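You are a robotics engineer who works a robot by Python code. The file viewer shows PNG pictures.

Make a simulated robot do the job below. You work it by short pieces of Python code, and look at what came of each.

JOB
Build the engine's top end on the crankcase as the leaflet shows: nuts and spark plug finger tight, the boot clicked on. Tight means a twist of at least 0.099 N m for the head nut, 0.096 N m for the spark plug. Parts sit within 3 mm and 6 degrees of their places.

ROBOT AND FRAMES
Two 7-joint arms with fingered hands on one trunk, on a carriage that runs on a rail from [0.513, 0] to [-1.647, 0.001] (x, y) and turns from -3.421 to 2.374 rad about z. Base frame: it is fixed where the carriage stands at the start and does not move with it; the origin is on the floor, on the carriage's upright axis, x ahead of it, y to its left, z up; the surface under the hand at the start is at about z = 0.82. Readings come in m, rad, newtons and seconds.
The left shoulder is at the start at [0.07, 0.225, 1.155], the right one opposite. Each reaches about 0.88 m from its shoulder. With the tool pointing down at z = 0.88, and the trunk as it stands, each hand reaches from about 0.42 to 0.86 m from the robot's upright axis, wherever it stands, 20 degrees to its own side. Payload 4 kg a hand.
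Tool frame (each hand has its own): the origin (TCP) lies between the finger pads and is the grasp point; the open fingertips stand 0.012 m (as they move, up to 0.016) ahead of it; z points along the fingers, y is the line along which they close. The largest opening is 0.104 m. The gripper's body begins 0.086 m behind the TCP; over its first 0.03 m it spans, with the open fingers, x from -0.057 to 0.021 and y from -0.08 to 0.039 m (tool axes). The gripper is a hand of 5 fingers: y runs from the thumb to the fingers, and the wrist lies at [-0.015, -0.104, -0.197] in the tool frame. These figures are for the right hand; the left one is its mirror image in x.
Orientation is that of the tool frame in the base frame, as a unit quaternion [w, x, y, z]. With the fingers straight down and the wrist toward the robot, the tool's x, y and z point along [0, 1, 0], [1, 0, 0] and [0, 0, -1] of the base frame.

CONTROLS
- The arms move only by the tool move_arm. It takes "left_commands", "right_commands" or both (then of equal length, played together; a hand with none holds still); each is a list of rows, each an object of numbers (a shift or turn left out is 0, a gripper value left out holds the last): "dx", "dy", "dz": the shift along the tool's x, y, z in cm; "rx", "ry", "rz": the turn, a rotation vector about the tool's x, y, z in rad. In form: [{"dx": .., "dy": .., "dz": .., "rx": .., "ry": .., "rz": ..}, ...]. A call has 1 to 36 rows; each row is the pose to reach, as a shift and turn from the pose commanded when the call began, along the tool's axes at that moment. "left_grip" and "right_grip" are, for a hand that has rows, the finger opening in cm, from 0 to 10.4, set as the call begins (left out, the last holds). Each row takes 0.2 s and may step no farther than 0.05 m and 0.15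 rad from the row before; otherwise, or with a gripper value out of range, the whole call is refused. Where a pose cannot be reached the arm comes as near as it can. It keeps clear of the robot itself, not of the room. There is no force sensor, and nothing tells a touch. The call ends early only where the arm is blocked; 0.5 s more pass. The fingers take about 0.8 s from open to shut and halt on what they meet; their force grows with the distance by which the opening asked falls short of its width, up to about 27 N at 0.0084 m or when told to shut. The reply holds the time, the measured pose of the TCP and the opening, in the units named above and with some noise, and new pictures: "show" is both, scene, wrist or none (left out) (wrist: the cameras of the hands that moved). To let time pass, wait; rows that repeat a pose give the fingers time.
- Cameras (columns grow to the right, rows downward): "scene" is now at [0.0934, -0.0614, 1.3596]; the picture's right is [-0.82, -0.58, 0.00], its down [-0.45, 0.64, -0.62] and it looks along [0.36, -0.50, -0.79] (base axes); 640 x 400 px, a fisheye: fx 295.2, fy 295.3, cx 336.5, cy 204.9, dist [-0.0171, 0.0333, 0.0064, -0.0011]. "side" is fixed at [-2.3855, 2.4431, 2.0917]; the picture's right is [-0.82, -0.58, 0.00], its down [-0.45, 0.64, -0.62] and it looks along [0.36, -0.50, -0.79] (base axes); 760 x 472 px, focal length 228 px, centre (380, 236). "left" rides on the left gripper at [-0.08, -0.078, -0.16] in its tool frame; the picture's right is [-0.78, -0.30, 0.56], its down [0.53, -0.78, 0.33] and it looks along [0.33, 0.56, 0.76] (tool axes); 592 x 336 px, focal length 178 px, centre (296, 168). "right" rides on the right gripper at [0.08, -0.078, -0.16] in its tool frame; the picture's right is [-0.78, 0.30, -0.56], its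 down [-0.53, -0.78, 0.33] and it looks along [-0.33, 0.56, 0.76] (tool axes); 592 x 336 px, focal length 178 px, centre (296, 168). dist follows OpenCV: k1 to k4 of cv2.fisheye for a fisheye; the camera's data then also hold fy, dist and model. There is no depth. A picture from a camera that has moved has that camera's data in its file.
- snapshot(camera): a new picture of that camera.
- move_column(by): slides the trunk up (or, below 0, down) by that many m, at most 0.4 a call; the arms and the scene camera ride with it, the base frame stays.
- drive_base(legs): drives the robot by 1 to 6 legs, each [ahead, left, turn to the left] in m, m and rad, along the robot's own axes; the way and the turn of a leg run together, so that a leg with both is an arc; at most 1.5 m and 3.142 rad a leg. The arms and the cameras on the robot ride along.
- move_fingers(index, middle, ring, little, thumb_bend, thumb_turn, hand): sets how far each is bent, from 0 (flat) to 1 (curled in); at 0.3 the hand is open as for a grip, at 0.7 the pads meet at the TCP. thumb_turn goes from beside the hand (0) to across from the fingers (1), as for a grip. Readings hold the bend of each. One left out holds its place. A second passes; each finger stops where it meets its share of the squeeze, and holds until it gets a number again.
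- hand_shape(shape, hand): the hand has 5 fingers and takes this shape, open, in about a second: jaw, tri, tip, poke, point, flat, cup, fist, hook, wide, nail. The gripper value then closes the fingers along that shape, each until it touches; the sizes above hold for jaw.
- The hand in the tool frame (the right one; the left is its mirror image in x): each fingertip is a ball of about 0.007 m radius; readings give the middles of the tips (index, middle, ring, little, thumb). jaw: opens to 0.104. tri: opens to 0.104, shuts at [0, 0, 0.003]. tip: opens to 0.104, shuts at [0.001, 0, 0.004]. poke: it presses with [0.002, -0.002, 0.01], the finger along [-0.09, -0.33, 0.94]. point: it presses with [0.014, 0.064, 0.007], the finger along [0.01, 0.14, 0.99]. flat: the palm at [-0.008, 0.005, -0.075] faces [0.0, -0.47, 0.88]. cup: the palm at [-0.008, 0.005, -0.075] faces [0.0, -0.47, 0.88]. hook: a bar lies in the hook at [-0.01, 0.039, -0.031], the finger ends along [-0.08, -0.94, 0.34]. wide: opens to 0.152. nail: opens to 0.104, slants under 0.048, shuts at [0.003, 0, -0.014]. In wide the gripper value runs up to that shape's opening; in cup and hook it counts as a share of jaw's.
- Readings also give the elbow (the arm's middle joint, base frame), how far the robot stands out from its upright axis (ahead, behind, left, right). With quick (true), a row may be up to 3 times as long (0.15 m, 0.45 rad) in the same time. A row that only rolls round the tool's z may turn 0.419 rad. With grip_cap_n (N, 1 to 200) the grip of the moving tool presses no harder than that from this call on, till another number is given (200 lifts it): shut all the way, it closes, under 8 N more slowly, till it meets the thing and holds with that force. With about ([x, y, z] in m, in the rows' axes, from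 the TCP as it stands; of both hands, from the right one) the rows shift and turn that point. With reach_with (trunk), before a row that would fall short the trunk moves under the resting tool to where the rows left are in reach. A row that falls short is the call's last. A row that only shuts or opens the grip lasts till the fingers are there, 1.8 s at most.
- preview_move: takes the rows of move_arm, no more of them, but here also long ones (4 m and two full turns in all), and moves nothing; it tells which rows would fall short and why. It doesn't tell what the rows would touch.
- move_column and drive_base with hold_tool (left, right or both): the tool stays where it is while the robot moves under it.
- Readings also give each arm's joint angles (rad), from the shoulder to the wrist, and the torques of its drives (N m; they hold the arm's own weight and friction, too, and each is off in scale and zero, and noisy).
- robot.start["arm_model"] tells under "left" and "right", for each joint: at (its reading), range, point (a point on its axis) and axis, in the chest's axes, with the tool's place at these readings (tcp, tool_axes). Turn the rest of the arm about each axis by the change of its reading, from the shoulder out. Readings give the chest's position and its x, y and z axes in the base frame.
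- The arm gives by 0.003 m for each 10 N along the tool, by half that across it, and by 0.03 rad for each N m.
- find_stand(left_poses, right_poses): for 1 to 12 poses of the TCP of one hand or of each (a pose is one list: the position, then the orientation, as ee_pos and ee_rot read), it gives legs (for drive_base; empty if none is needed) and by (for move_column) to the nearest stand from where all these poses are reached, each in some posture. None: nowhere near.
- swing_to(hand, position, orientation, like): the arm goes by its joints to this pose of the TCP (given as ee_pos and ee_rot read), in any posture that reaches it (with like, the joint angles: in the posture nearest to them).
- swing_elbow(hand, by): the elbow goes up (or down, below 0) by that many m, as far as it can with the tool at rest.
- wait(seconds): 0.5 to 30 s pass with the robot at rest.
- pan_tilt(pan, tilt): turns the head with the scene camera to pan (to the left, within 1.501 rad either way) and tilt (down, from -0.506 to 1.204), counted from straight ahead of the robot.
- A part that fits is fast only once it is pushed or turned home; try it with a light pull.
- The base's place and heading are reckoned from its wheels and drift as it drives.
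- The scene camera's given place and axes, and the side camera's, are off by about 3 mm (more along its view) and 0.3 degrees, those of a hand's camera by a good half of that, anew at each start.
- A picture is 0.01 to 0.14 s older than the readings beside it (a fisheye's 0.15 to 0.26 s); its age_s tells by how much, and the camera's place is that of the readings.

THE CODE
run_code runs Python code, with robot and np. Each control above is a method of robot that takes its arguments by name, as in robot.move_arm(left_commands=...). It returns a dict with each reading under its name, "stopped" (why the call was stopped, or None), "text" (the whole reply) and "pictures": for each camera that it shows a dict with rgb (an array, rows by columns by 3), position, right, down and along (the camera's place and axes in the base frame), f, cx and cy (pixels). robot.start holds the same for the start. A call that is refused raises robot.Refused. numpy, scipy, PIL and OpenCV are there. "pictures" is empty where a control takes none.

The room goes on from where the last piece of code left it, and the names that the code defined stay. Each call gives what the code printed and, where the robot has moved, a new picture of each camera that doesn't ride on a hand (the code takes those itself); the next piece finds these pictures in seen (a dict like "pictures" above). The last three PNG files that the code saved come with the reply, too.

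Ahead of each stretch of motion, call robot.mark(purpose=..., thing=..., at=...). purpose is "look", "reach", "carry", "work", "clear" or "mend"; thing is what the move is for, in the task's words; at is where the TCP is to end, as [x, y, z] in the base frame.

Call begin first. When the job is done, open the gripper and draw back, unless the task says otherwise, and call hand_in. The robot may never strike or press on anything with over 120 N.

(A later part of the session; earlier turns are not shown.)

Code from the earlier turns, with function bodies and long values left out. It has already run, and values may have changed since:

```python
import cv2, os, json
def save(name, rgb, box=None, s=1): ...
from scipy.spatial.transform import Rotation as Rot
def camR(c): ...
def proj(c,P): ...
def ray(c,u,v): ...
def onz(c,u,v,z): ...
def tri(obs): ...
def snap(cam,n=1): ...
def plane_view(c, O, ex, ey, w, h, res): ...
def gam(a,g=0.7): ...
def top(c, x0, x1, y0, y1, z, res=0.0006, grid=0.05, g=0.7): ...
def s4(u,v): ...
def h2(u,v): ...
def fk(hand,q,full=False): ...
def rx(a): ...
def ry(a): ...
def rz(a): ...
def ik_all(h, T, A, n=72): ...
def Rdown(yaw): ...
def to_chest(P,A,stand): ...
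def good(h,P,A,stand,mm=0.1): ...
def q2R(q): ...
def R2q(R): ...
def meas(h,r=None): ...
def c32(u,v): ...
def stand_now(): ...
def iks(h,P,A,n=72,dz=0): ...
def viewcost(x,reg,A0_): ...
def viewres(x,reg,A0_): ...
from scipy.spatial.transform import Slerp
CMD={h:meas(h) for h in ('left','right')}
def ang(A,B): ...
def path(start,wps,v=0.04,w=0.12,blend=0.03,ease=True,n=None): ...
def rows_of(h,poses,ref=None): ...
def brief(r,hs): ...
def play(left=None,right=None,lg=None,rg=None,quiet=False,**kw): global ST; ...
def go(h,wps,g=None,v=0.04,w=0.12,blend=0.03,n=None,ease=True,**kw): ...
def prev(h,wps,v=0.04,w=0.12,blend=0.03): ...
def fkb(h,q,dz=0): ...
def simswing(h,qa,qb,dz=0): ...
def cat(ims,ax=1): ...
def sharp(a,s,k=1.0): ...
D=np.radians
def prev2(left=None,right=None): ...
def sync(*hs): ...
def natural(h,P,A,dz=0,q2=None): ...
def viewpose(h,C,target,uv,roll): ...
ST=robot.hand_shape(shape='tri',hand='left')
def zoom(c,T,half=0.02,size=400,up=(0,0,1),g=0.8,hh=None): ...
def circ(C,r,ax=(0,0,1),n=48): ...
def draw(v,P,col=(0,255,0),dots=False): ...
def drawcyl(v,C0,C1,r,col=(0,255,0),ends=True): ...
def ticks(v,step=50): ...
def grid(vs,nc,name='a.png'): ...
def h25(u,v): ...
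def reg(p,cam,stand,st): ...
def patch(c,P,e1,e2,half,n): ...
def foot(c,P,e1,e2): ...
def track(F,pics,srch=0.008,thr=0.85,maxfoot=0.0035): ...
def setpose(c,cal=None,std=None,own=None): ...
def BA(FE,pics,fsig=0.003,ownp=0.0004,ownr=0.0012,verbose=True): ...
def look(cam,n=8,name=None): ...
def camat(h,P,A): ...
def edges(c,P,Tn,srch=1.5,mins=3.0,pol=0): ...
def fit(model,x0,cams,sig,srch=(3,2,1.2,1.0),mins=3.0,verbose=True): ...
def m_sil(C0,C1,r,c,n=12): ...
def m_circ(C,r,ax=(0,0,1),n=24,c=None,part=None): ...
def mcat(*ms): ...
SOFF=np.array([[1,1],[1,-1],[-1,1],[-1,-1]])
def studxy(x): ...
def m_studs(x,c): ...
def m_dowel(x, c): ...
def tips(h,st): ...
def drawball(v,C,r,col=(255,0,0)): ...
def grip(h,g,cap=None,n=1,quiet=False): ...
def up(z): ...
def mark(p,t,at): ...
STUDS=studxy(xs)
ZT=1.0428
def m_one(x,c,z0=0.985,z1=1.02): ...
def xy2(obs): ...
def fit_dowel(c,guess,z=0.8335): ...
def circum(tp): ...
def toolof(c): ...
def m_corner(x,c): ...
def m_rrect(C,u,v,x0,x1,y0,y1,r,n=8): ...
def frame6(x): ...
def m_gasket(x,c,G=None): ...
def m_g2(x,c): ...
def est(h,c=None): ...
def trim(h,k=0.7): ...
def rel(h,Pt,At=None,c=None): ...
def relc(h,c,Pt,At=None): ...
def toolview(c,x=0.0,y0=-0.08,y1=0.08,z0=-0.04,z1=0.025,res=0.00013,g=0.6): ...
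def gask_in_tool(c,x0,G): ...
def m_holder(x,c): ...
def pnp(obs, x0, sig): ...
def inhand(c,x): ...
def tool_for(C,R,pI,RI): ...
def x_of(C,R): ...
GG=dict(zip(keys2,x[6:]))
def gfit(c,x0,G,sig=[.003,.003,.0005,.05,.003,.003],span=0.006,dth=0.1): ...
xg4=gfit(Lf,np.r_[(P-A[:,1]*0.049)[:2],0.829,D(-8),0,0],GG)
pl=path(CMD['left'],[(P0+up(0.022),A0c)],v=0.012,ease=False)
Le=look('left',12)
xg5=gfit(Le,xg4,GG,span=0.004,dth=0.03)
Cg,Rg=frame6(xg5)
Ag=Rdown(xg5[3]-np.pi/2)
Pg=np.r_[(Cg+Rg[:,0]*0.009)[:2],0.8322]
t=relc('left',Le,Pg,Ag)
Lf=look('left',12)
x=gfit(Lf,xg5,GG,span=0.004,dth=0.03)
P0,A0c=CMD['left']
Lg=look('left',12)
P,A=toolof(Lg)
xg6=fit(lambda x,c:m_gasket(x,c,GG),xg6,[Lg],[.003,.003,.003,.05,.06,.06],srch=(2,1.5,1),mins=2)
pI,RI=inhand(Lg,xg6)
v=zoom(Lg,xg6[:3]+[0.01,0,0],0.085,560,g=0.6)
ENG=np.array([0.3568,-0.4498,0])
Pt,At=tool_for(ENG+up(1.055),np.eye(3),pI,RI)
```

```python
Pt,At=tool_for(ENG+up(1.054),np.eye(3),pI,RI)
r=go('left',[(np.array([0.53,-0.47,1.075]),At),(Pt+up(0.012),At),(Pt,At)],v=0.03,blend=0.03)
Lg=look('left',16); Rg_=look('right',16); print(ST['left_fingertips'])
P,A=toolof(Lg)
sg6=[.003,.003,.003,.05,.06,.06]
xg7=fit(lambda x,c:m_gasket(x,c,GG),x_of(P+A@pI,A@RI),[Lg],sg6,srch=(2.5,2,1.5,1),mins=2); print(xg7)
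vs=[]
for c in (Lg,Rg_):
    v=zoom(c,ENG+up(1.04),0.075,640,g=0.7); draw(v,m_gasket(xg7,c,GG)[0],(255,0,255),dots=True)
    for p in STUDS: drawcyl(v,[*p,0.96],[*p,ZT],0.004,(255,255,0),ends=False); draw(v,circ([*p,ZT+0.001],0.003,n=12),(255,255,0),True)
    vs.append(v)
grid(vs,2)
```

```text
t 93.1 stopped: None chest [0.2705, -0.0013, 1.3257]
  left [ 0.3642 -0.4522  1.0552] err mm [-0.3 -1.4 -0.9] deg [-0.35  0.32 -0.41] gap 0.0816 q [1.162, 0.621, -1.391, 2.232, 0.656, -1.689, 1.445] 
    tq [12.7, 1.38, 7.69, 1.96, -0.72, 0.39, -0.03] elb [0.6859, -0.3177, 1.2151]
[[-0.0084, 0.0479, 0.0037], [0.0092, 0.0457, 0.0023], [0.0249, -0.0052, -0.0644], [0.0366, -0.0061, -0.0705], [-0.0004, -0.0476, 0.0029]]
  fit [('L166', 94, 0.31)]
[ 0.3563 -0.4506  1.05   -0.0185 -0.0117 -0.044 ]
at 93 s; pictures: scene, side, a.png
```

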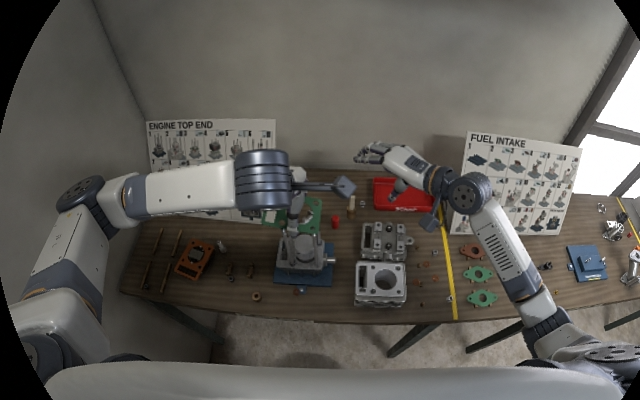

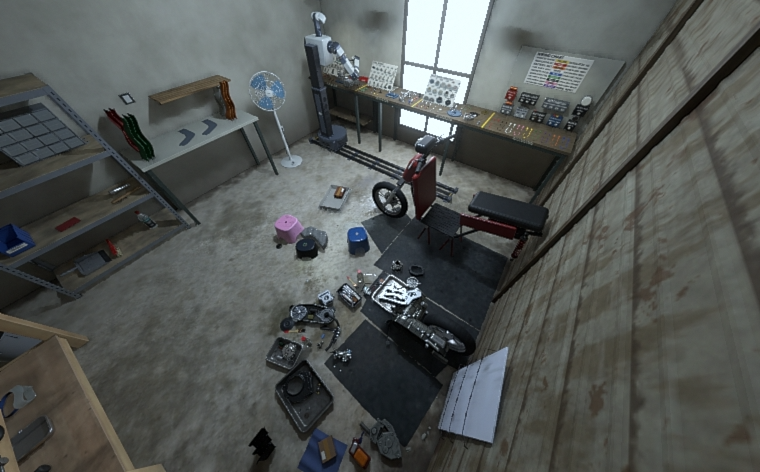

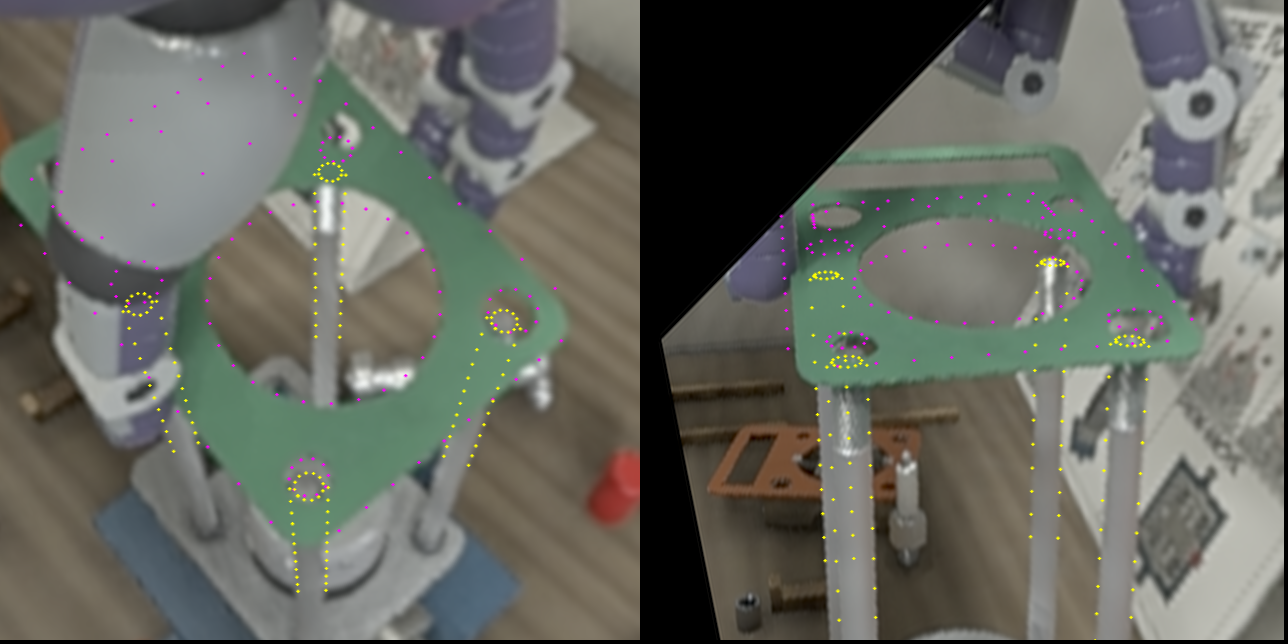

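```python
vL,vR=vs
x1=pnp([(vL,(-0.03,0.03,0),308,478),(vL,(-0.03,-0.03,0),512,312),(vL,(0.03,-0.03,0),341,130),(vR,(-0.03,0.03,0),212,347),(vR,(-0.03,-0.03,0),495,325),(vR,(0.03,0.03,0),195,217),(vR,(0.03,-0.03,0),425,203)],xg7,[.01,.01,.01,.1,.3,.3])
def anchor(c,z0=0.93,z1=1.01,which=(0,1,2,3),show=True):
    """shift this picture's camera in x,y so that the studs fall on the model"""
    def mod(x,c_): return mcat(*[m_sil([*(STUDS[k]+x),z0],[*(STUDS[k]+x),z1],0.004,c_,14) for k in which])
    x=fit(mod,[0,0],[c],[.0012,.0012],srch=(2,1.2,1),verbose=show)
    c['own']=c.get('own',np.zeros(6))-np.r_[x,0,0,0,0]; setpose(c)
    if show: print('  anchor',c['name'],(x*1000).round(2))
STUDS=ENG[:2]+SOFF*0.03
anchor(Lg); anchor(Rg_)
for cams in ([Lg],[Rg_],[Lg,Rg_]):
    x=fit(lambda x,c:m_gasket(x,c,GG),x1,cams,sg6,srch=(2.5,2,1.5,1),mins=2); print(x,np.degrees(x[3:]))
xg7=x
vs=[]
for c in (Lg,Rg_):
    v=zoom(c,ENG+up(1.04),0.075,640,g=0.7); draw(v,m_gasket(xg7,c,GG)[0],(255,0,255),dots=True)
    for p in STUDS: drawcyl(v,[*p,0.96],[*p,ZT],0.004,(255,255,0),ends=False); draw(v,circ([*p,ZT+0.001],0.003,n=12),(255,255,0),True)
    vs.append(v)
grid(vs,2)
```

```text
pnp [ 2.3 -3.8  1.7 -0.6  3.4 -3.9 -4.1  0.8 -0.5  1.7 -4.9  1.2 -2.1  2.6]
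  fit [('L166', 92, 0.14)]
  anchor L166 [0.53 0.31]
  fit [('R167', 97, 0.14)]
  anchor R167 [ 1.1  -0.39]
  fit [('L166', 102, 0.27)]
[ 0.3555 -0.4508  1.0533 -0.0183 -0.0123 -0.2   ] [ -1.0462  -0.7041 -11.4604]
  fit [('R167', 114, 0.26)]
[ 0.3525 -0.4514  1.0537 -0.01   -0.007  -0.2044] [ -0.5757  -0.3997 -11.7099]
  fit [('L166', 102, 0.38), ('R167', 110, 0.3)]
[ 0.3555 -0.4515  1.0526 -0.0148 -0.0135 -0.2194] [ -0.8482  -0.7727 -12.57  ]
at 93 s; pictures: a.png
```

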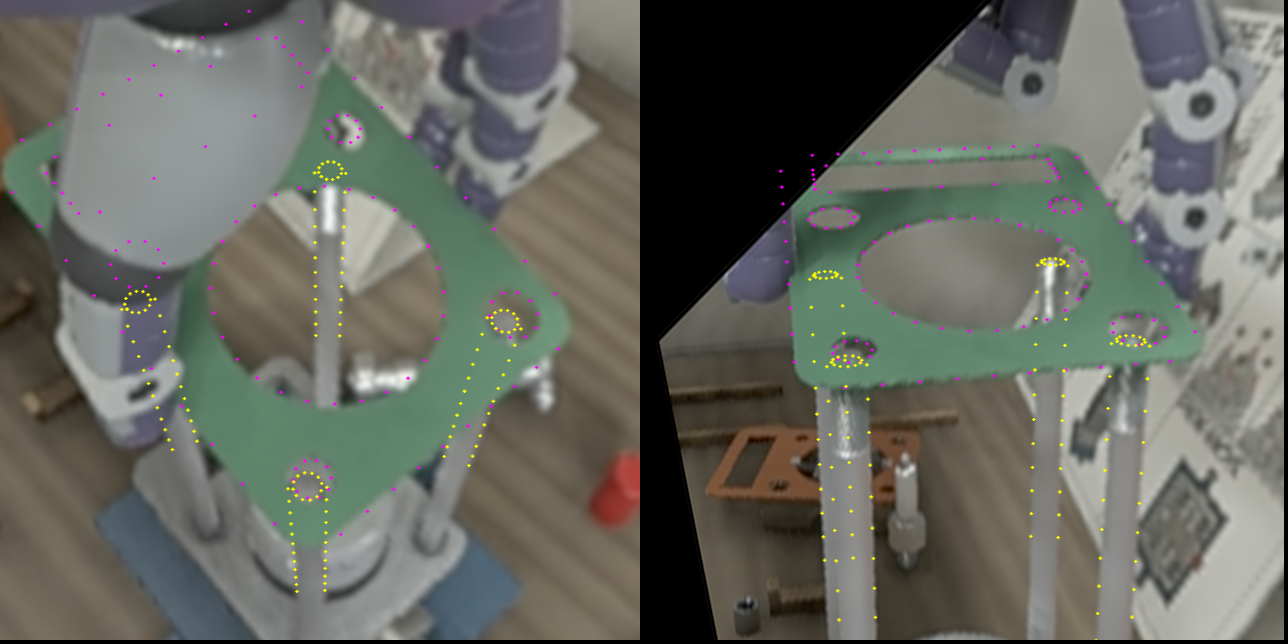

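```python
def move_obj(h,x,Ct,Rt):
    """command that takes the held object from its measured pose x to Ct,Rt"""
    C,R=frame6(x); P0,A0_=CMD[h]; Q=Rt@R.T
    return np.asarray(Ct)+Q@(P0-C),Q@A0_
xg7=np.array([0.3553,-0.4512,1.0533,-0.015,-0.011,-0.202])
t=move_obj('left',xg7,ENG+up(1.0505),np.eye(3))
go('left',[t],v=0.01,w=0.06)
def both(x0,mod,sig=sg6,srch=(2.5,2,1.5,1),z0=0.93,z1=1.01,T=None,half=0.075):
    global Lg,Rg_
    Lg=look('left',16); Rg_=look('right',16); anchor(Lg,z0,z1); anchor(Rg_,z0,z1); out=[]
    for cams in ([Lg],[Rg_],[Lg,Rg_]):
        x=fit(mod,x0,cams,sig,srch=srch,mins=2); print('   ',((x[:3]-ENG)*1000).round(1),np.degrees(x[3:6]).round(2)); out.append(x)
    vs=[]
    for c,x in zip((Lg,Rg_),out):
        v=zoom(c,ENG+up(1.04) if T is None else T,half,600,g=0.7); draw(v,mod(x,c)[0],(255,0,255),dots=True)
        for p in STUDS: drawcyl(v,[*p,0.96],[*p,ZT],0.004,(255,255,0),ends=False); draw(v,circ([*p,ZT+0.001],0.003,n=12),(255,255,0),True)
        vs.append(v)
    grid(vs,2); return out
o=both(np.r_[ENG+up(1.0505),0,0,0],lambda x,c:m_gasket(x,c,GG)); print(ST['left_fingertips'])
```

```text
t 94.7 stopped: None chest [0.2702, -0.0013, 1.3256]
  left [ 0.3672 -0.4494  1.0516] err mm [ 0.8 -0.1  0.2] deg [-0.21  0.09  0.03] gap 0.0802 q [1.072, 0.756, -1.311, 2.276, 0.668, -1.482, 1.48] 
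    tq [11.8, 1.84, 7.6, 1.85, -0.65, 0.47, -0.03] elb [0.7249, -0.2838, 1.203]
  fit [('L168', 62, 0.15)]
  anchor L168 [-0.34 -1.49]
  fit [('R169', 101, 0.17)]
  anchor R169 [ 1.09 -0.62]
  fit [('L168', 101, 0.36)]
    [   2.7    1.  1047.8] [-0.75 -6.32 -0.46]
  fit [('R169', 95, 0.26)]
    [   1.5    0.1 1049.4] [-0.18  1.67 -0.54]
  fit [('L168', 94, 0.44), ('R169', 90, 0.28)]
    [   2.7    0.1 1048.9] [-0.18  0.23 -1.29]
[[-0.0079, 0.0466, 0.0044], [0.0088, 0.0453, 0.0037], [0.0248, -0.0064, -0.0626], [0.0369, -0.006, -0.0678], [-0.0001, -0.0463, 0.0032]]
at 95 s; pictures: scene, side, a.png
```

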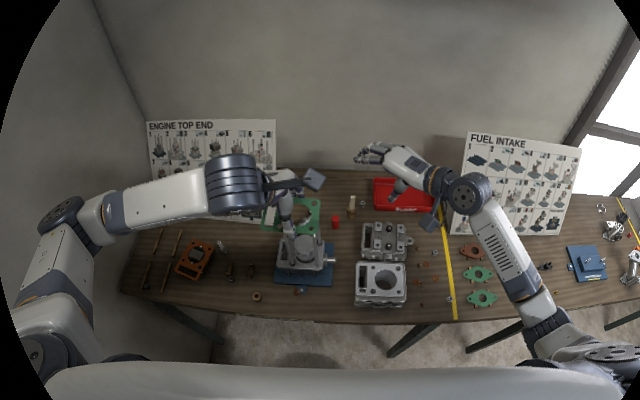

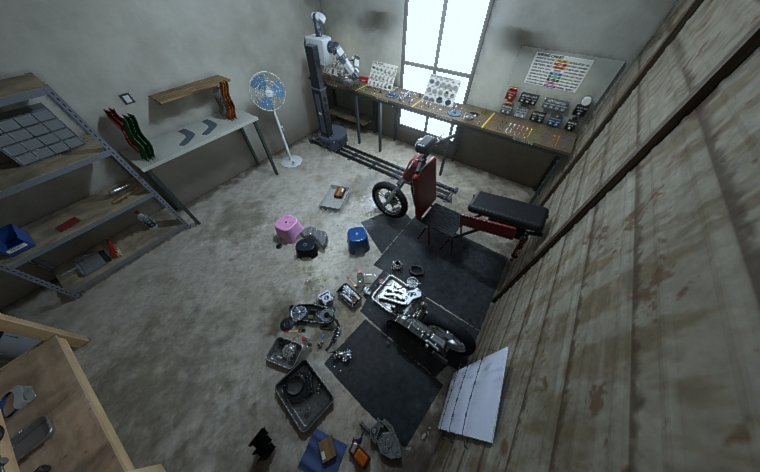

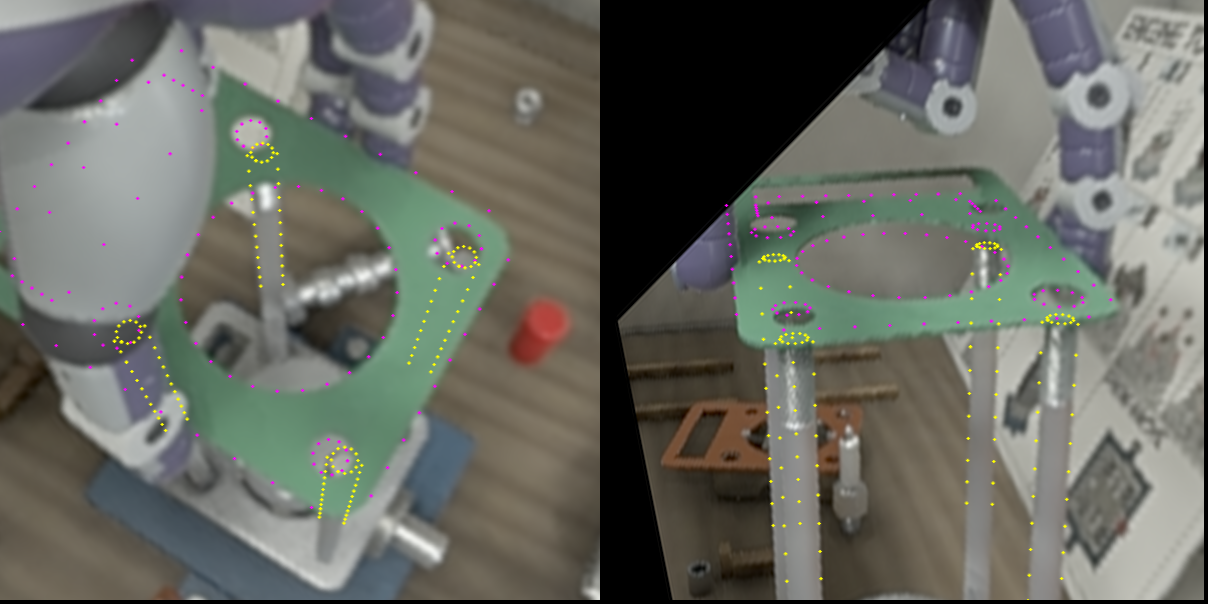

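```python
def chan(c,kind):
    a=np.asarray(c['rgb'],np.float32); R_,G_,B_=a[...,0],a[...,1],a[...,2]; s=a.mean(2)+8
    m=((G_-R_)/s*350+20) if kind=='green' else ((R_-G_)/s*260-25)
    d=dict(c); d['rgb']=np.repeat(np.clip(m,0,255)[...,None],3,2); return d
def greyat(c,P):
    uv=proj(c,P).astype(np.float32); a=cv2.remap(np.asarray(c['rgb'],np.float32),uv[None,:,0],uv[None,:,1],cv2.INTER_LINEAR)[0]
    return (a.max(1)-a.min(1))/(a.mean(1)+5)<0.09
def anchor(c,z0=0.895,z1=1.02,which=(0,1,2,3),show=True,reset=True):
    if reset: c['own']=np.zeros(6); setpose(c)
    zs=np.linspace(z0,z1,30); ok={k:greyat(c,np.array([[*STUDS[k],z] for z in zs])) for k in which}
    def mod(x,c_):
        out=[]
        for k in which:
            P,T=m_sil([*(STUDS[k]+x),z0],[*(STUDS[k]+x),z1],0.004,c_,30); m=np.r_[ok[k],ok[k]]; out.append((P[m],T[m]))
        return mcat(*out)
    x=fit(mod,[0,0],[c],[.001,.001],srch=(1.5,1.2,1),verbose=show)
    c['own']=c.get('own',np.zeros(6))-np.r_[x,0,0,0,0]; setpose(c)
    if show: print('  anchor',c['name'],(x*1000).round(2))
def gboth(x0,G,kind,z0=0.895,new=True,T=None,half=0.075):
    global Lg,Rg_
    if new: Lg=look('left',16); Rg_=look('right',16)
    anchor(Lg,z0); anchor(Rg_,z0); mod=lambda x,c:m_gasket(x,c,G)
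    cs=[chan(Lg,kind),chan(Rg_,kind)]
    x=fit(mod,x0,cs,[.005,.005,.005,.05,.2,.2],srch=(6,4,3,2,1.5),mins=8,verbose=False); out=[]
    for cams in ([Lg],[Rg_],[Lg,Rg_]):
        y=fit(mod,x,cams,sg6,srch=(1.5,1.2,1),mins=2); print('   ',((y[:3]-ENG)*1000).round(1),np.degrees(y[3:6]).round(2)); out.append(y)
    vs=[]
    for c,x in zip((Lg,Rg_),out):
        v=zoom(c,ENG+up(1.03) if T is None else T,half,600,g=0.7); draw(v,mod(x,c)[0],(255,0,255),dots=True)
        for p in STUDS: drawcyl(v,[*p,z0],[*p,ZT],0.004,(255,255,0),ends=False); draw(v,circ([*p,ZT+0.001],0.003,n=12),(255,255,0),True)
        vs.append(v)
    grid(vs,2); return out
o=gboth(np.r_[ENG+up(1.052),0,-0.03,-0.06],GG,'green',new=False)
```

```text
fit [('L168', 109, 0.12)]
  anchor L168 [-0.48 -1.26]
  fit [('R169', 204, 0.17)]
  anchor R169 [ 0.92 -0.58]
  fit [('L168', 104, 0.23)]
    [   2.3    1.4 1050.6] [ 0.16 -2.17 -5.19]
  fit [('R169', 121, 0.22)]
    [   0.1    0.1 1051.5] [ 0.37 -0.99 -4.76]
  fit [('L168', 98, 0.54), ('R169', 120, 0.32)]
    [   2.6    0.1 1050.4] [ 0.26 -1.38 -5.32]
at 95 s; pictures: a.png
```

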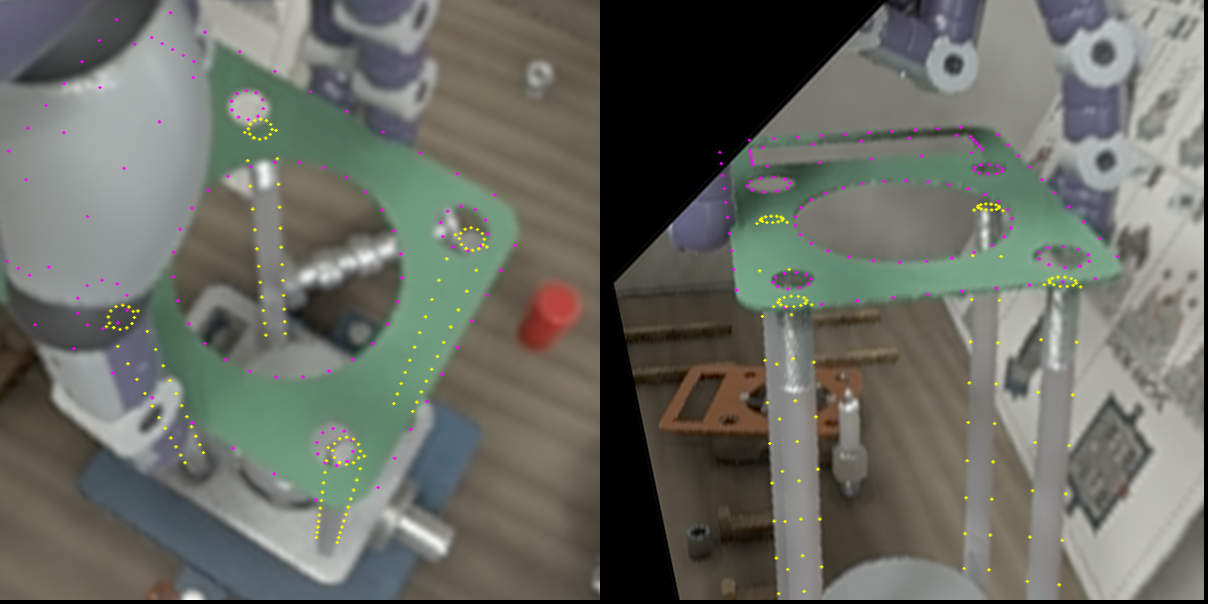

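```python
xm=np.r_[ENG+[0.002,0.0002,1.0507],D(0.26),D(-1.4),D(-5.2)]
t=move_obj('left',xm,ENG+up(1.048),np.eye(3))
pl=path(CMD['left'],[t],n=3)+[(t[0]-up(z),t[1]) for z in (0.002,0.0045,0.0075,0.011)]
play(left=pl)
o=gboth(np.r_[ENG+up(1.038),0,0,0],GG,'green'); print(ST['left_fingertips'])
```

```text
t 96.6 stopped: None chest [0.2701, -0.0013, 1.3256]
  left [ 0.3648 -0.4513  1.0376] err mm [ 0.4 -1.8  0.6] deg [-0.09 -0.01  0.18] gap 0.073 q [1.011, 0.801, -1.29, 2.253, 0.674, -1.356, 1.475] 
    tq [11.88, 2.97, 7.73, 2.05, -0.35, 0.61, -0.1] elb [0.7358, -0.2702, 1.1965]
  fit [('L170', 79, 0.17)]
  anchor L170 [ 1.25 -0.25]
  fit [('R171', 201, 0.16)]
  anchor R171 [ 0.92 -0.58]
  fit [('L170', 100, 0.28)]
    [   0.5    1.5 1037.8] [ 1.06 -9.74 21.6 ]
  fit [('R171', 121, 0.29)]
    [   0.8    1.6 1036.4] [ 2.11 -7.61 20.55]
  fit [('L170', 96, 0.34), ('R171', 122, 0.25)]
    [   0.7    1.4 1036.5] [ 1.46 -7.7  20.67]
[[-0.0093, 0.0425, 0.003], [0.0088, 0.0437, 0.0046], [0.0252, -0.0063, -0.0592], [0.0371, -0.007, -0.0644], [0.0, -0.041, 0.0036]]
at 97 s; pictures: scene, side, a.png
```

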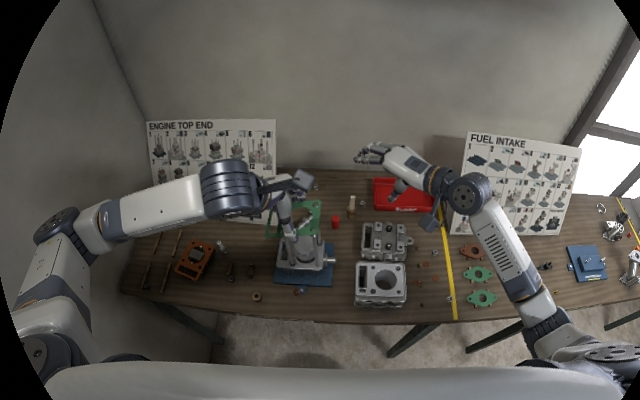

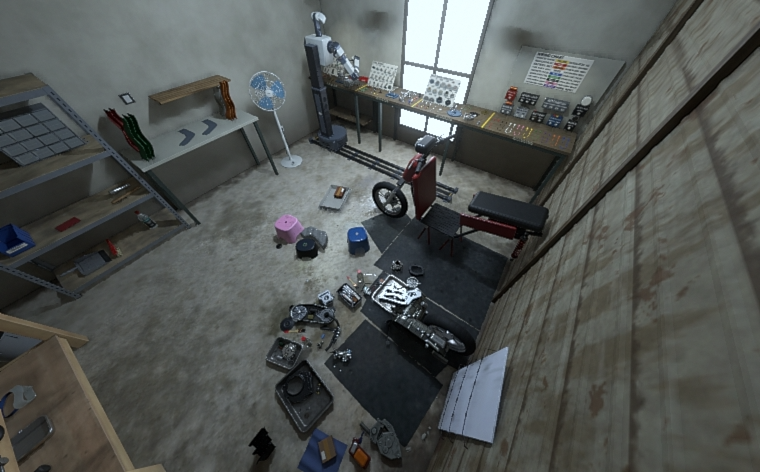

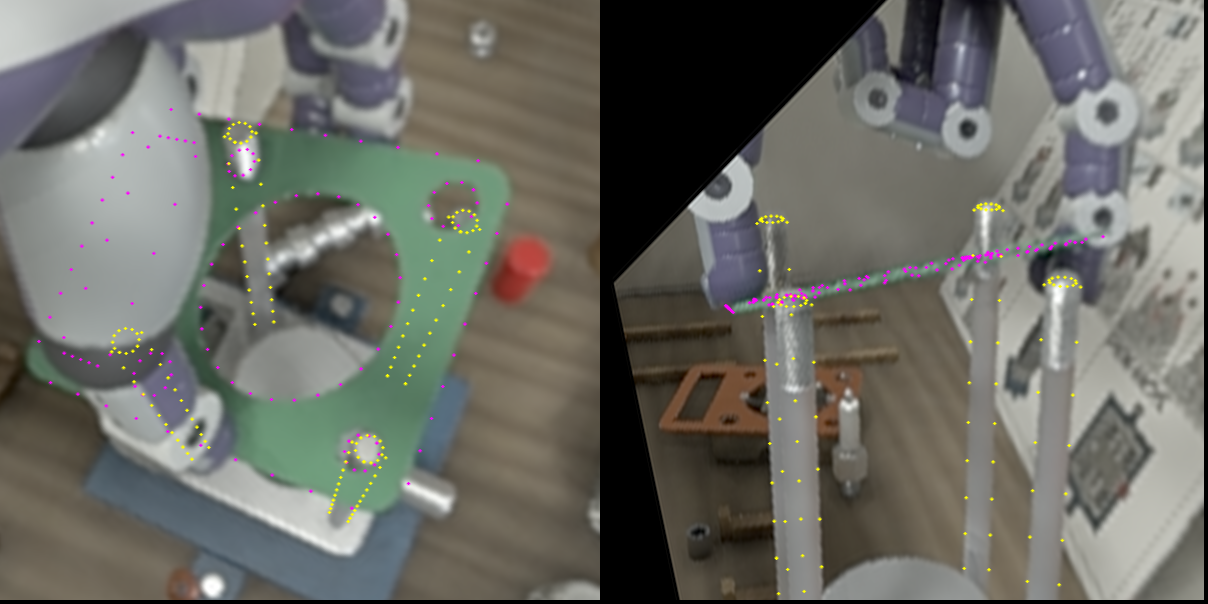

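```python
xprev=o[2]; C,R=frame6(xprev)
print([((C+R@[i*0.03,j*0.03,0]-np.r_[STUDS[k],ZT])*1000).round(1) for k,(i,j) in enumerate(SOFF)])
print(inhand(Lg,xprev))
mark('mend','base gasket: caught on a stud tip',CMD['left'][0])
play(left=[CMD['left']]*3,lg=9.8)
o=gboth(xprev,GG,'green'); print(ST['left_fingertips'])
C,R=frame6(o[2]); print([((C+R@[i*0.03,j*0.03,0]-np.r_[STUDS[k],ZT])*1000).round(1) for k,(i,j) in enumerate(SOFF)])
```

```text
[array([ -2.7,   1.2, -20.6]), array([  0.1,   1.7, -13.3]), array([1.2, 1.1, 0.7]), array([4. , 1.6, 8. ])]
(array([-0.0088, -0.0027,  0.0045]), array([[ 0.9946,  0.0263,  0.1004],
       [ 0.0457, -0.9795, -0.1961],
       [ 0.0932,  0.1996, -0.9754]]))
t 98.0 stopped: None chest [0.2701, -0.0014, 1.3256]
  left [ 0.3648 -0.4514  1.0376] err mm [ 0.4 -1.9  0.6] deg [-0.09 -0.01  0.18] gap 0.0965 q [1.011, 0.801, -1.29, 2.253, 0.674, -1.356, 1.475] 
    tq [12.02, 2.53, 7.79, 2.44, -0.52, 0.62, -0.05] elb [0.7358, -0.2702, 1.1965]
  fit [('L172', 67, 0.18)]
  anchor L172 [0.69 0.49]
  fit [('R173', 198, 0.15)]
  anchor R173 [ 0.91 -0.55]
  fit [('L172', 70, 0.27)]
    [   5.     5.7 1035.3] [  1.76 -12.68  21.4 ]
  fit [('R173', 123, 0.22)]
    [   4.1    5.8 1037. ] [ 1.22 -9.85 21.61]
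  fit [('L172', 72, 0.45), ('R173', 125, 0.35)]
    [   4.8    5.9 1036.6] [ 1.98 -9.83 21.66]
[[-0.0094, 0.056, 0.0037], [0.0093, 0.0557, 0.0044], [0.0233, -0.0066, -0.0551], [0.0367, -0.0072, -0.0611], [0.0002, -0.0571, 0.0018]]
[array([  0.7,   5.5, -22. ]), array([  4.5,   6.4, -12.8]), array([5. , 5.4, 0.4]), array([8.9, 6.2, 9.6])]
at 98 s; pictures: scene, side, a.png
```

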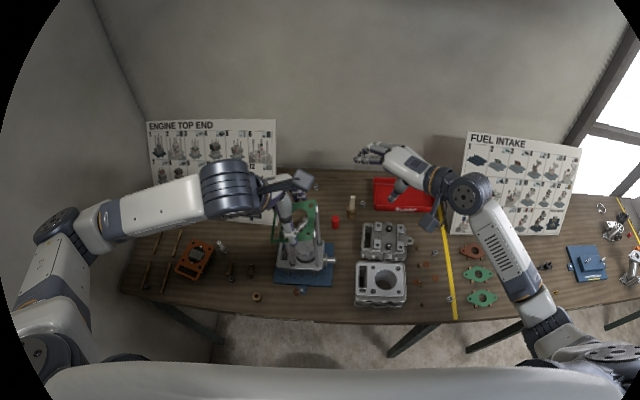

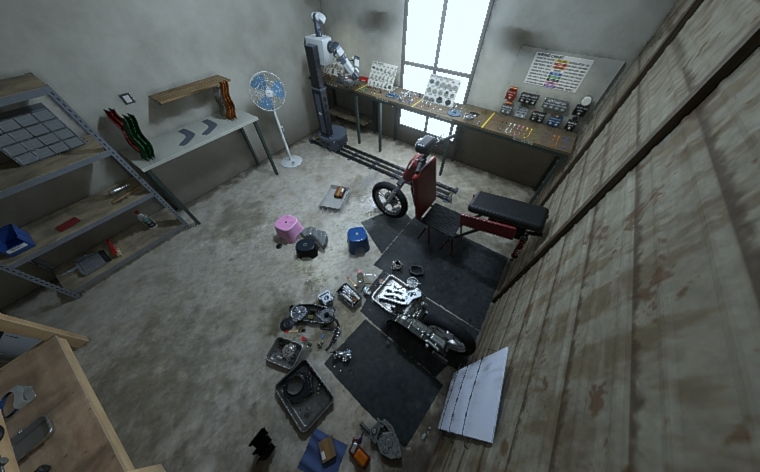

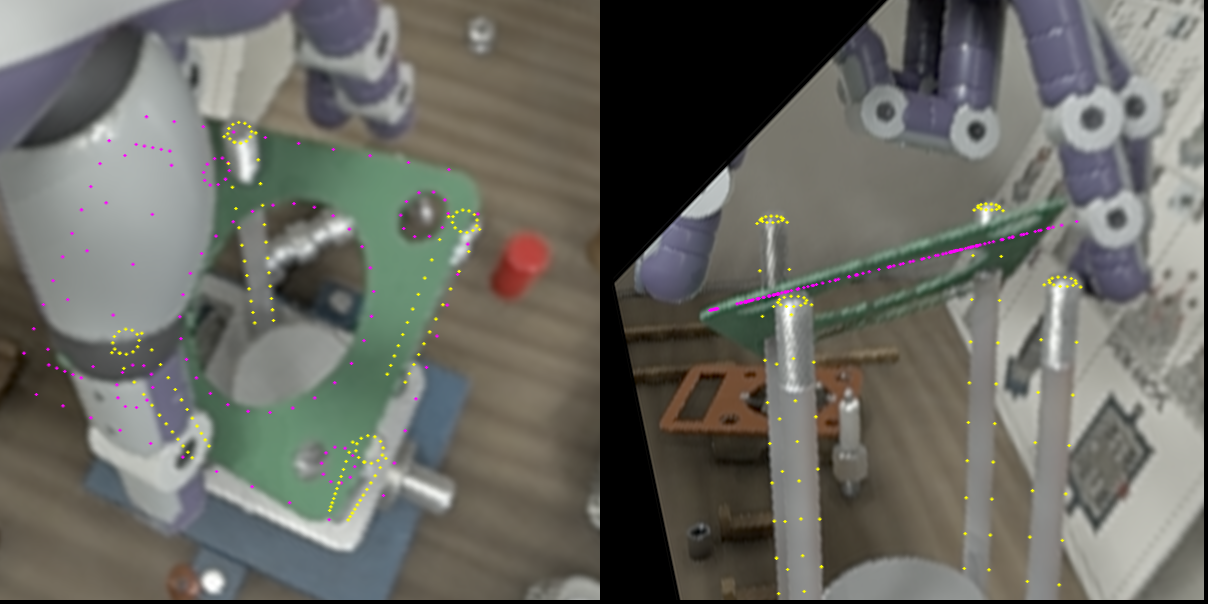

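```python
vL=zoom(Lg,ENG+up(1.03),0.075,600,g=0.7); vR=zoom(Rg_,ENG+up(1.03),0.075,600,g=0.7)
x1=pnp([(vL,(-0.03,0.03,0),311,462),(vL,(-0.03,-0.03,0),422,215),(vL,(0.03,-0.03,0),245,172),(vR,(-0.04,0.04,0),106,317),(vR,(-0.04,-0.04,0),461,205)],o[2],[.01,.01,.01,.2,.3,.3]); print(x1)
o=gboth(x1,GG,'green',new=False)
C,R=frame6(o[2]); print([((C+R@[i*0.03,j*0.03,0]-np.r_[STUDS[k],ZT])*1000).round(1) for k,(i,j) in enumerate(SOFF)]); print(inhand(Lg,o[2]))
```

```text
pnp [ 2.3 -2.6 -1.8  2.5  0.3 -0.9 -1.3 -0.5 -0.1 -0.1]
[ 0.3621 -0.447   1.0303 -0.0921 -0.2204  0.5715]
  fit [('L172', 67, 0.18)]
  anchor L172 [0.69 0.49]
  fit [('R173', 198, 0.15)]
  anchor R173 [ 0.91 -0.55]
  fit [('L172', 99, 0.32)]
    [   5.     3.7 1034.1] [ -5.88 -13.4   32.22]
  fit [('R173', 122, 0.23)]
    [   4.2    3.8 1031.9] [ -5.91 -12.61  31.44]
  fit [('L172', 92, 0.3), ('R173', 121, 0.23)]
    [   5.4    3.4 1031.5] [ -5.68 -12.76  31.56]
[array([  1.8,  -2.4, -34. ]), array([  0.3,  -0.3, -18.4]), array([10.5,  7. , -4.3]), array([ 9. ,  9.1, 11.3])]
(array([-0.0028, -0.0042,  0.0082]), array([[ 0.9478,  0.132 ,  0.2903],
       [ 0.2118, -0.9411, -0.2635],
       [ 0.2385,  0.3112, -0.9199]]))
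at 98 s; pictures: a.png
```

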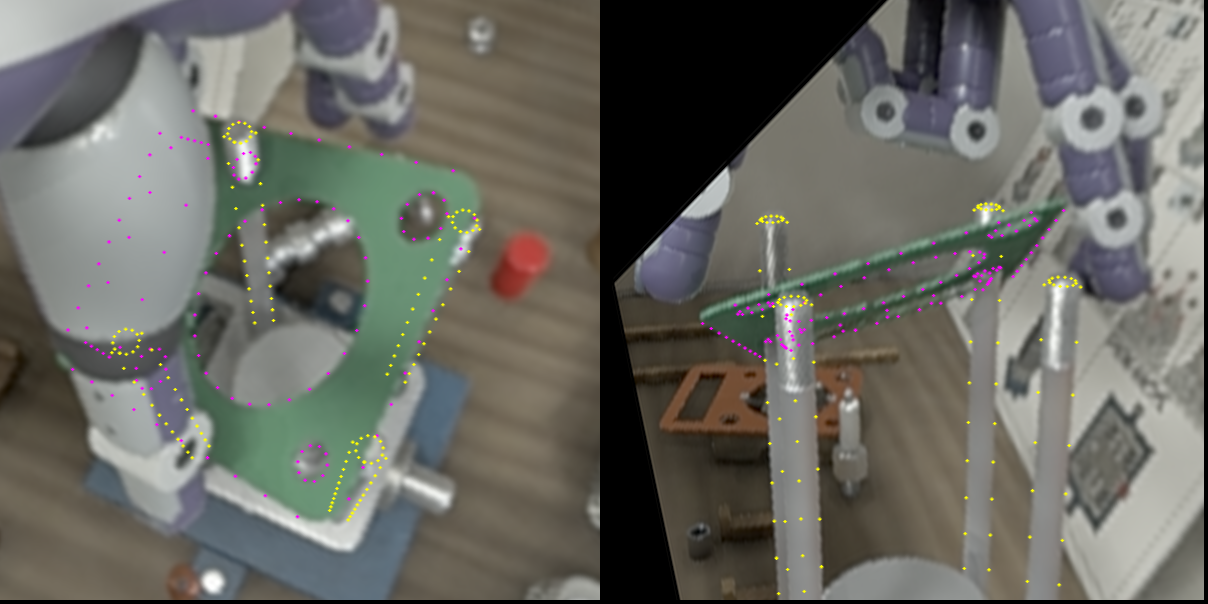

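```python
C,R=frame6(o[2]); RI0=np.diag([1.,-1,-1])
Pt,At=tool_for(C,R,np.array([-0.007,0.0,-0.007]),RI0); print(Pt,At); print(natural('left',Pt,At)[::4].round(2))
t=rel('left',Pt,At,Lg)
mark('mend','base gasket: grip it deeper',Pt)
go('left',[t],g=10.2,v=0.008,w=0.07)
play(left=[CMD['left']]*4,lg=7.6,grip_cap_n=6)
print(ST['left_fingertips'])
o=gboth(o[2],GG,'green')
def holes(x):
    C,R=frame6(x); print('holes vs tips',[((C+R@[i*0.03,j*0.03,0]-np.r_[STUDS[k],ZT])*1000).round(1) for k,(i,j) in enumerate(SOFF)])
holes(o[2]); print(inhand(Lg,o[0]))
```

```text
[ 0.3646 -0.449   1.0222] [[ 0.8544 -0.0252 -0.5189]
 [-0.1559 -0.9652 -0.2098]
 [-0.4956  0.2602 -0.8287]]
[[-0.14 -0.34  0.09  2.32  0.38 -1.36 -0.15  0.38 -0.04  1.01  0.06]
 [-0.14 -0.03 -0.08  2.32  0.42 -1.23  0.16  0.48 -0.03  0.99  0.2 ]
 [-0.1   0.27 -0.24  2.32  0.41 -1.1   0.49  0.58 -0.05  1.    0.2 ]
 [ 0.02  0.57 -0.45  2.32  0.35 -0.98  0.84  0.67 -0.08  1.03  0.2 ]
 [ 0.25  0.82 -0.76  2.32  0.24 -0.88  1.24  0.74 -0.13  1.1   0.2 ]
 [ 0.68  0.99 -1.26  2.32  0.07 -0.83  1.67  0.78 -0.18  1.17  0.2 ]]
t 100.0 stopped: None chest [0.2703, -0.0012, 1.3252]
  left [ 0.3645 -0.4476  1.0194] err mm [ 1.8 -0.3 -1.8] deg [ 0.12  0.06 -0.  ] gap 0.1022 q [0.691, 0.995, -1.276, 2.313, 0.075, -0.824, 1.672] 
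    tq [8.45, 5.3, 7.41, 3.75, -0.68, 0.85, -0.03] elb [0.7762, -0.1848, 1.1752]
t 101.9 stopped: None chest [0.27, -0.0016, 1.3252]
  left [ 0.3628 -0.4474  1.0211] err mm [ 0.1 -0.1 -0.1] deg [ 0.12  0.06 -0.  ] gap 0.0746 q [0.691, 0.993, -1.274, 2.313, 0.077, -0.826, 1.672] 
    tq [9.33, 5.09, 6.96, 4.35, -0.51, 0.8, -0.16] elb [0.774, -0.185, 1.1716]
[[-0.0089, 0.0462, 0.0028], [0.0095, 0.0426, 0.0038], [0.0252, -0.0065, -0.0622], [0.0371, -0.0072, -0.0675], [-0.0001, -0.0467, 0.0035]]
  fit [('L174', 103, 0.28)]
  anchor L174 [-1.07 -1.29]
  fit [('R175', 206, 0.15)]
  anchor R175 [ 0.99 -0.58]
  fit [('L174', 107, 0.3)]
    [   5.4    5.7 1032.7] [ -6.18 -12.79  32.85]
  fit [('R175', 120, 0.28)]
    [   4.     4.2 1032.1] [ -6.18 -13.04  31.72]
  fit [('L174', 101, 0.36), ('R175', 117, 0.26)]
    [   5.     4.1 1031.5] [ -6.19 -13.    31.93]
holes vs tips [array([  1.4,  -2. , -34.3]), array([ -0.4,   0.2, -18.2]), array([10.4,  8. , -4.4]), array([ 8.5, 10.2, 11.7])]
(array([-0.0073, -0.0011, -0.0113]), array([[ 0.9997,  0.0074,  0.0227],
       [ 0.0076, -0.9999, -0.0077],
       [ 0.0226,  0.0078, -0.9997]]))
at 102 s; pictures: scene, side, a.png
```

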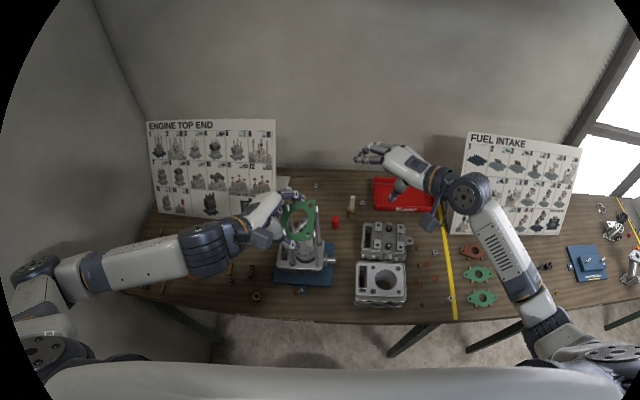

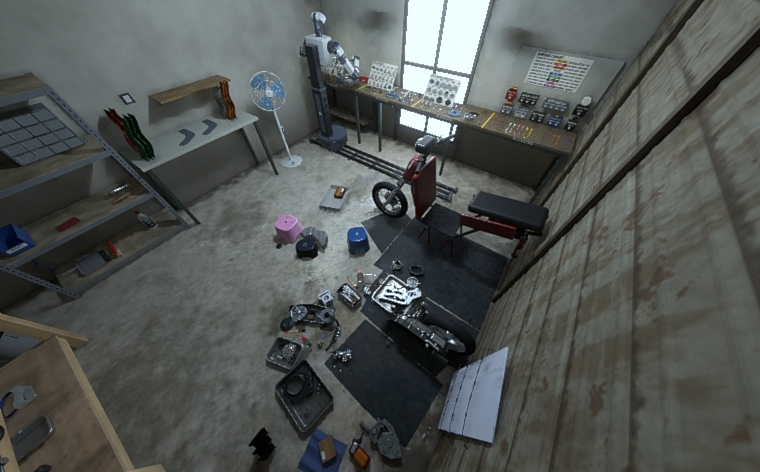

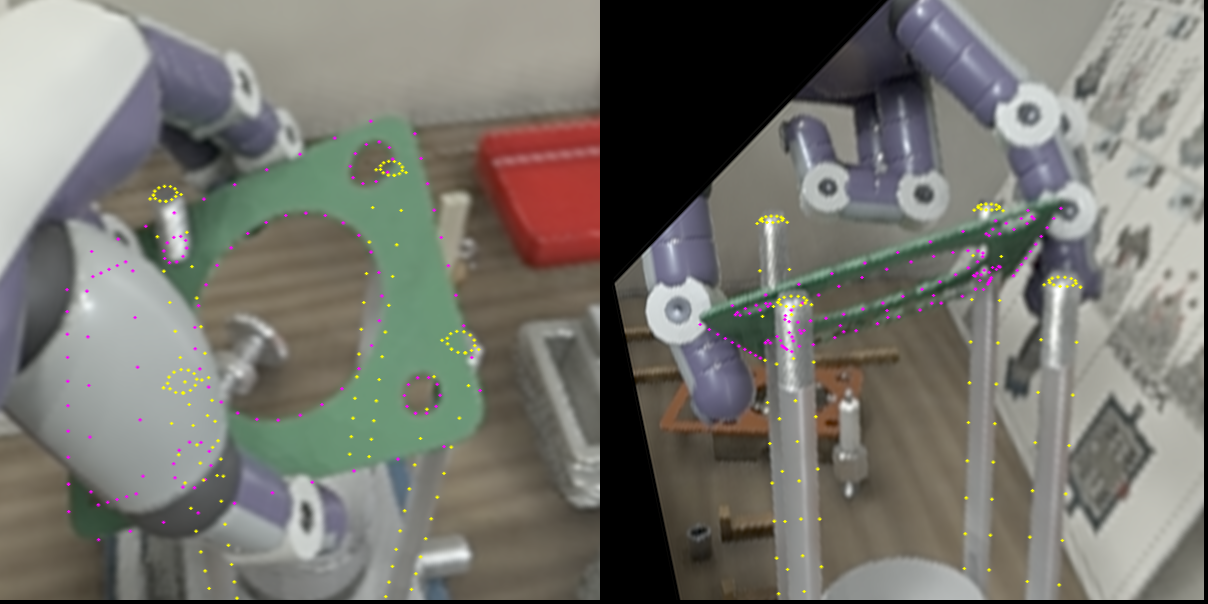

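```python
x=o[2].copy(); C,R=frame6(x); hb=np.array([0.03,-0.03,0]); B0=C+R@hb; B1=np.r_[STUDS[1],ZT-0.004]; R1_=ry(D(7))
sl=Slerp([0,1],Rot.from_matrix([R,R1_])); pl=[]
for s in (0.0,0.08,0.2,0.35,0.5,0.65,0.8,0.92,1.0):
    Rs=sl(s).as_matrix(); Bs=B0+(B1-B0)*s+up(0.003*(1-s)); pl.append(move_obj('left',x,Bs-Rs@hb,Rs))
play(left=pl)
o=gboth(x_of(B1-R1_@hb,R1_),GG,'green'); holes(o[2]); print(inhand(Lg,o[0]),ST['left_fingertips'])
```

```text
t 104.1 stopped: None chest [0.2714, -0.0002, 1.3275]
  left [ 0.3616 -0.4507  1.0343] err mm [-0.5 -2.2  0.9] deg [-0.04 -0.02 -0.33] gap 0.0731 q [1.019, 0.709, -1.337, 2.264, 0.548, -1.525, 1.443] 
    tq [12.42, 1.84, 7.48, 2.26, -0.53, 0.42, -0.1] elb [0.715, -0.2875, 1.1879]
  fit [('L176', 145, 0.16)]
  anchor L176 [ 0.39 -0.27]
  fit [('R177', 206, 0.19)]
  anchor R177 [ 0.84 -0.51]
  fit [('L176', 97, 0.31)]
    [   0.7   -0.8 1042.8] [-0.43 -0.17 11.4 ]
  fit [('R177', 118, 0.43)]
    [   3.6   -1.  1043.7] [-0.75  0.82 12.14]
  fit [('L176', 92, 0.34), ('R177', 114, 0.4)]
    [   0.    -0.5 1044.9] [-0.68  0.6  12.3 ]
holes vs tips [array([-0.3, -0.8, -4.1]), array([-1.1, -0.8, -4.6]), array([ 1.1, -0.2,  8.7]), array([ 0.3, -0.2,  8.2])]
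(array([-0.0061,  0.0005, -0.008 ]), array([[ 0.9964,  0.0114,  0.0845],
       [ 0.0124, -0.9999, -0.0117],
       [ 0.0843,  0.0127, -0.9964]])) [[-0.0089, 0.0461, 0.0037], [0.0091, 0.0417, 0.0035], [0.0251, -0.0066, -0.0579], [0.0364, -0.0082, -0.0637], [0.0, -0.0461, 0.0025]]
at 104 s; pictures: scene, side, a.png
```

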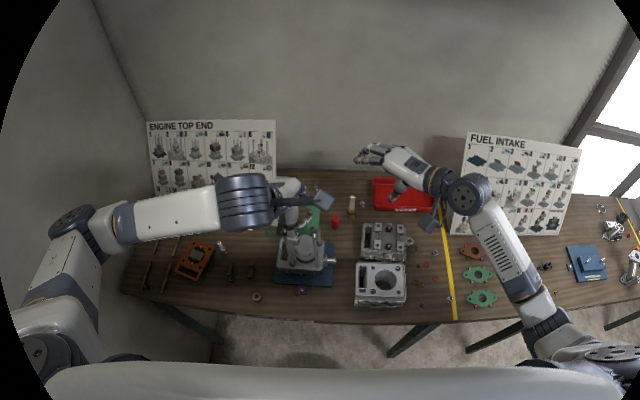

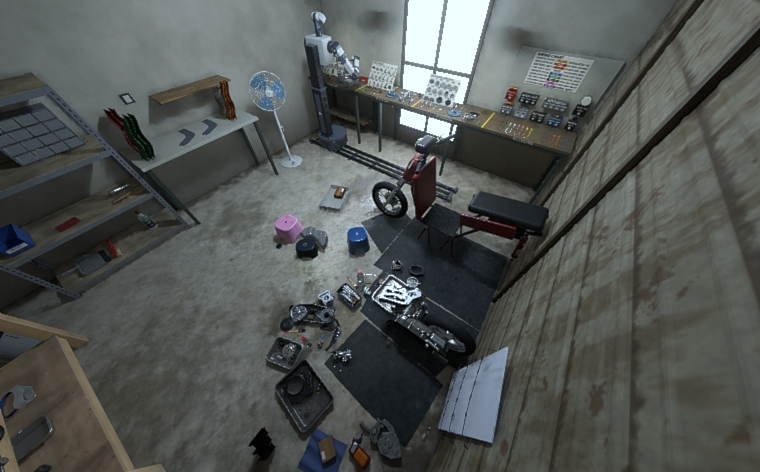

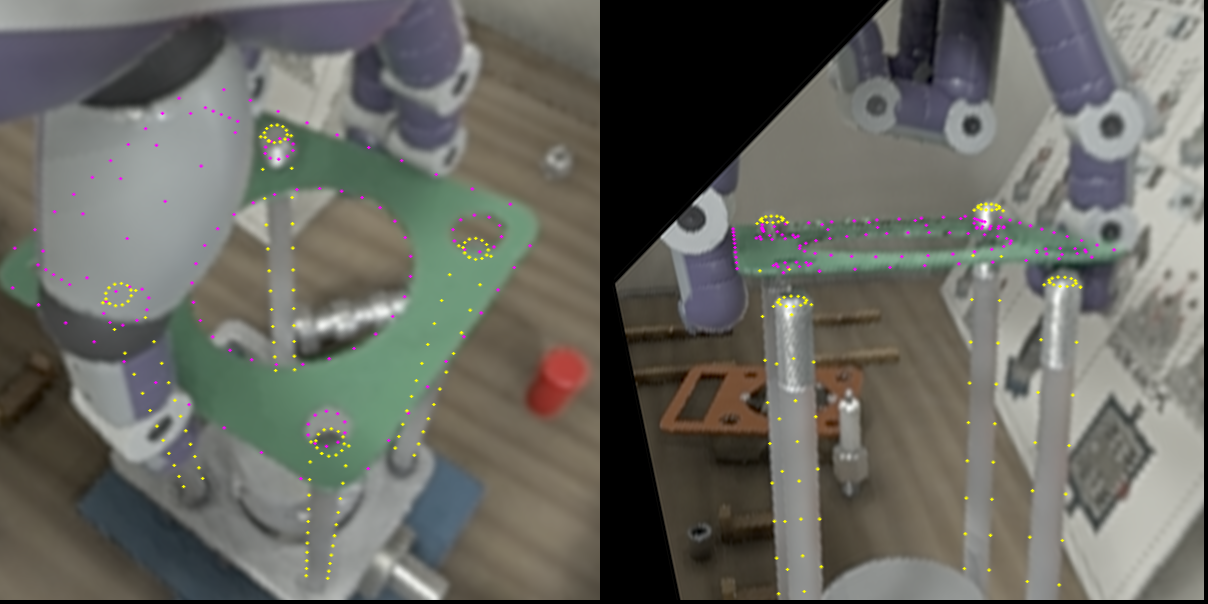

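```python
x=np.r_[ENG+[0.0004,-0.0006,1.0443],D(-0.55),D(0.3),D(12.0)]; C,R=frame6(x); B0=C+R@hb; B1=np.r_[STUDS[1]+[-0.0002,0],ZT-0.007]
sl=Slerp([0,1],Rot.from_matrix([R,ry(D(1))])); pl=[]
for s in (0.15,0.35,0.55,0.75,0.9,1.0):
    Rs=sl(s).as_matrix(); Bs=B0+(B1-B0)*[min(1,2*s),min(1,2*s),s]; pl.append(move_obj('left',x,Bs-Rs@hb,Rs))
pl+=[(pl[-1][0]-up(z),pl[-1][1]) for z in (0.003,0.007,0.012)]
mark('carry','base gasket',pl[-1][0])
play(left=pl)
o=gboth(np.r_[ENG+up(ZT-0.0185),0,0,0],GG,'green'); holes(o[2]); print(inhand(Lg,o[0]),ST['left_fingertips'])
```

```text
t 106.3 stopped: None chest [0.2717, -0.0001, 1.3275]
  left [ 0.3637 -0.4476  1.0155] err mm [0.2 0.3 0.9] deg [ 0.06  0.08 -0.1 ] gap 0.073 q [1.045, 0.592, -1.426, 2.208, 0.478, -1.705, 1.419] 
    tq [12.2, 1.62, 7.52, 2.59, -0.71, 0.36, 0.01] elb [0.6808, -0.3078, 1.1844]
  fit [('L178', 157, 0.14)]
  anchor L178 [0.31 1.02]
  fit [('R179', 183, 0.2)]
  anchor R179 [ 0.87 -0.5 ]
  fit [('L178', 90, 0.3)]
    [  -0.7    1.9 1025. ] [0.4  0.51 2.55]
  fit [('R179', 126, 0.29)]
    [  -2.8    1.2 1026.6] [0.51 1.07 2.27]
  fit [('L178', 88, 0.38), ('R179', 119, 0.3)]
    [  -1.1    1.9 1026. ] [-0.17  0.66  2.23]
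holes vs tips [array([ -1. ,   1.8, -17.7]), array([ -1.2,   1.8, -18.3]), array([ -1. ,   2. , -15.3]), array([ -1.2,   2. , -16. ])]
(array([-0.0065,  0.0006, -0.0102]), array([[ 0.9931,  0.0066,  0.1175],
       [ 0.0063, -1.    ,  0.0027],
       [ 0.1175, -0.0019, -0.9931]])) [[-0.0091, 0.0463, 0.0046], [0.0092, 0.0432, 0.0048], [0.0238, -0.0068, -0.0567], [0.0355, -0.0084, -0.063], [0.0, -0.0461, 0.0025]]
at 106 s; pictures: scene, side, a.png
```

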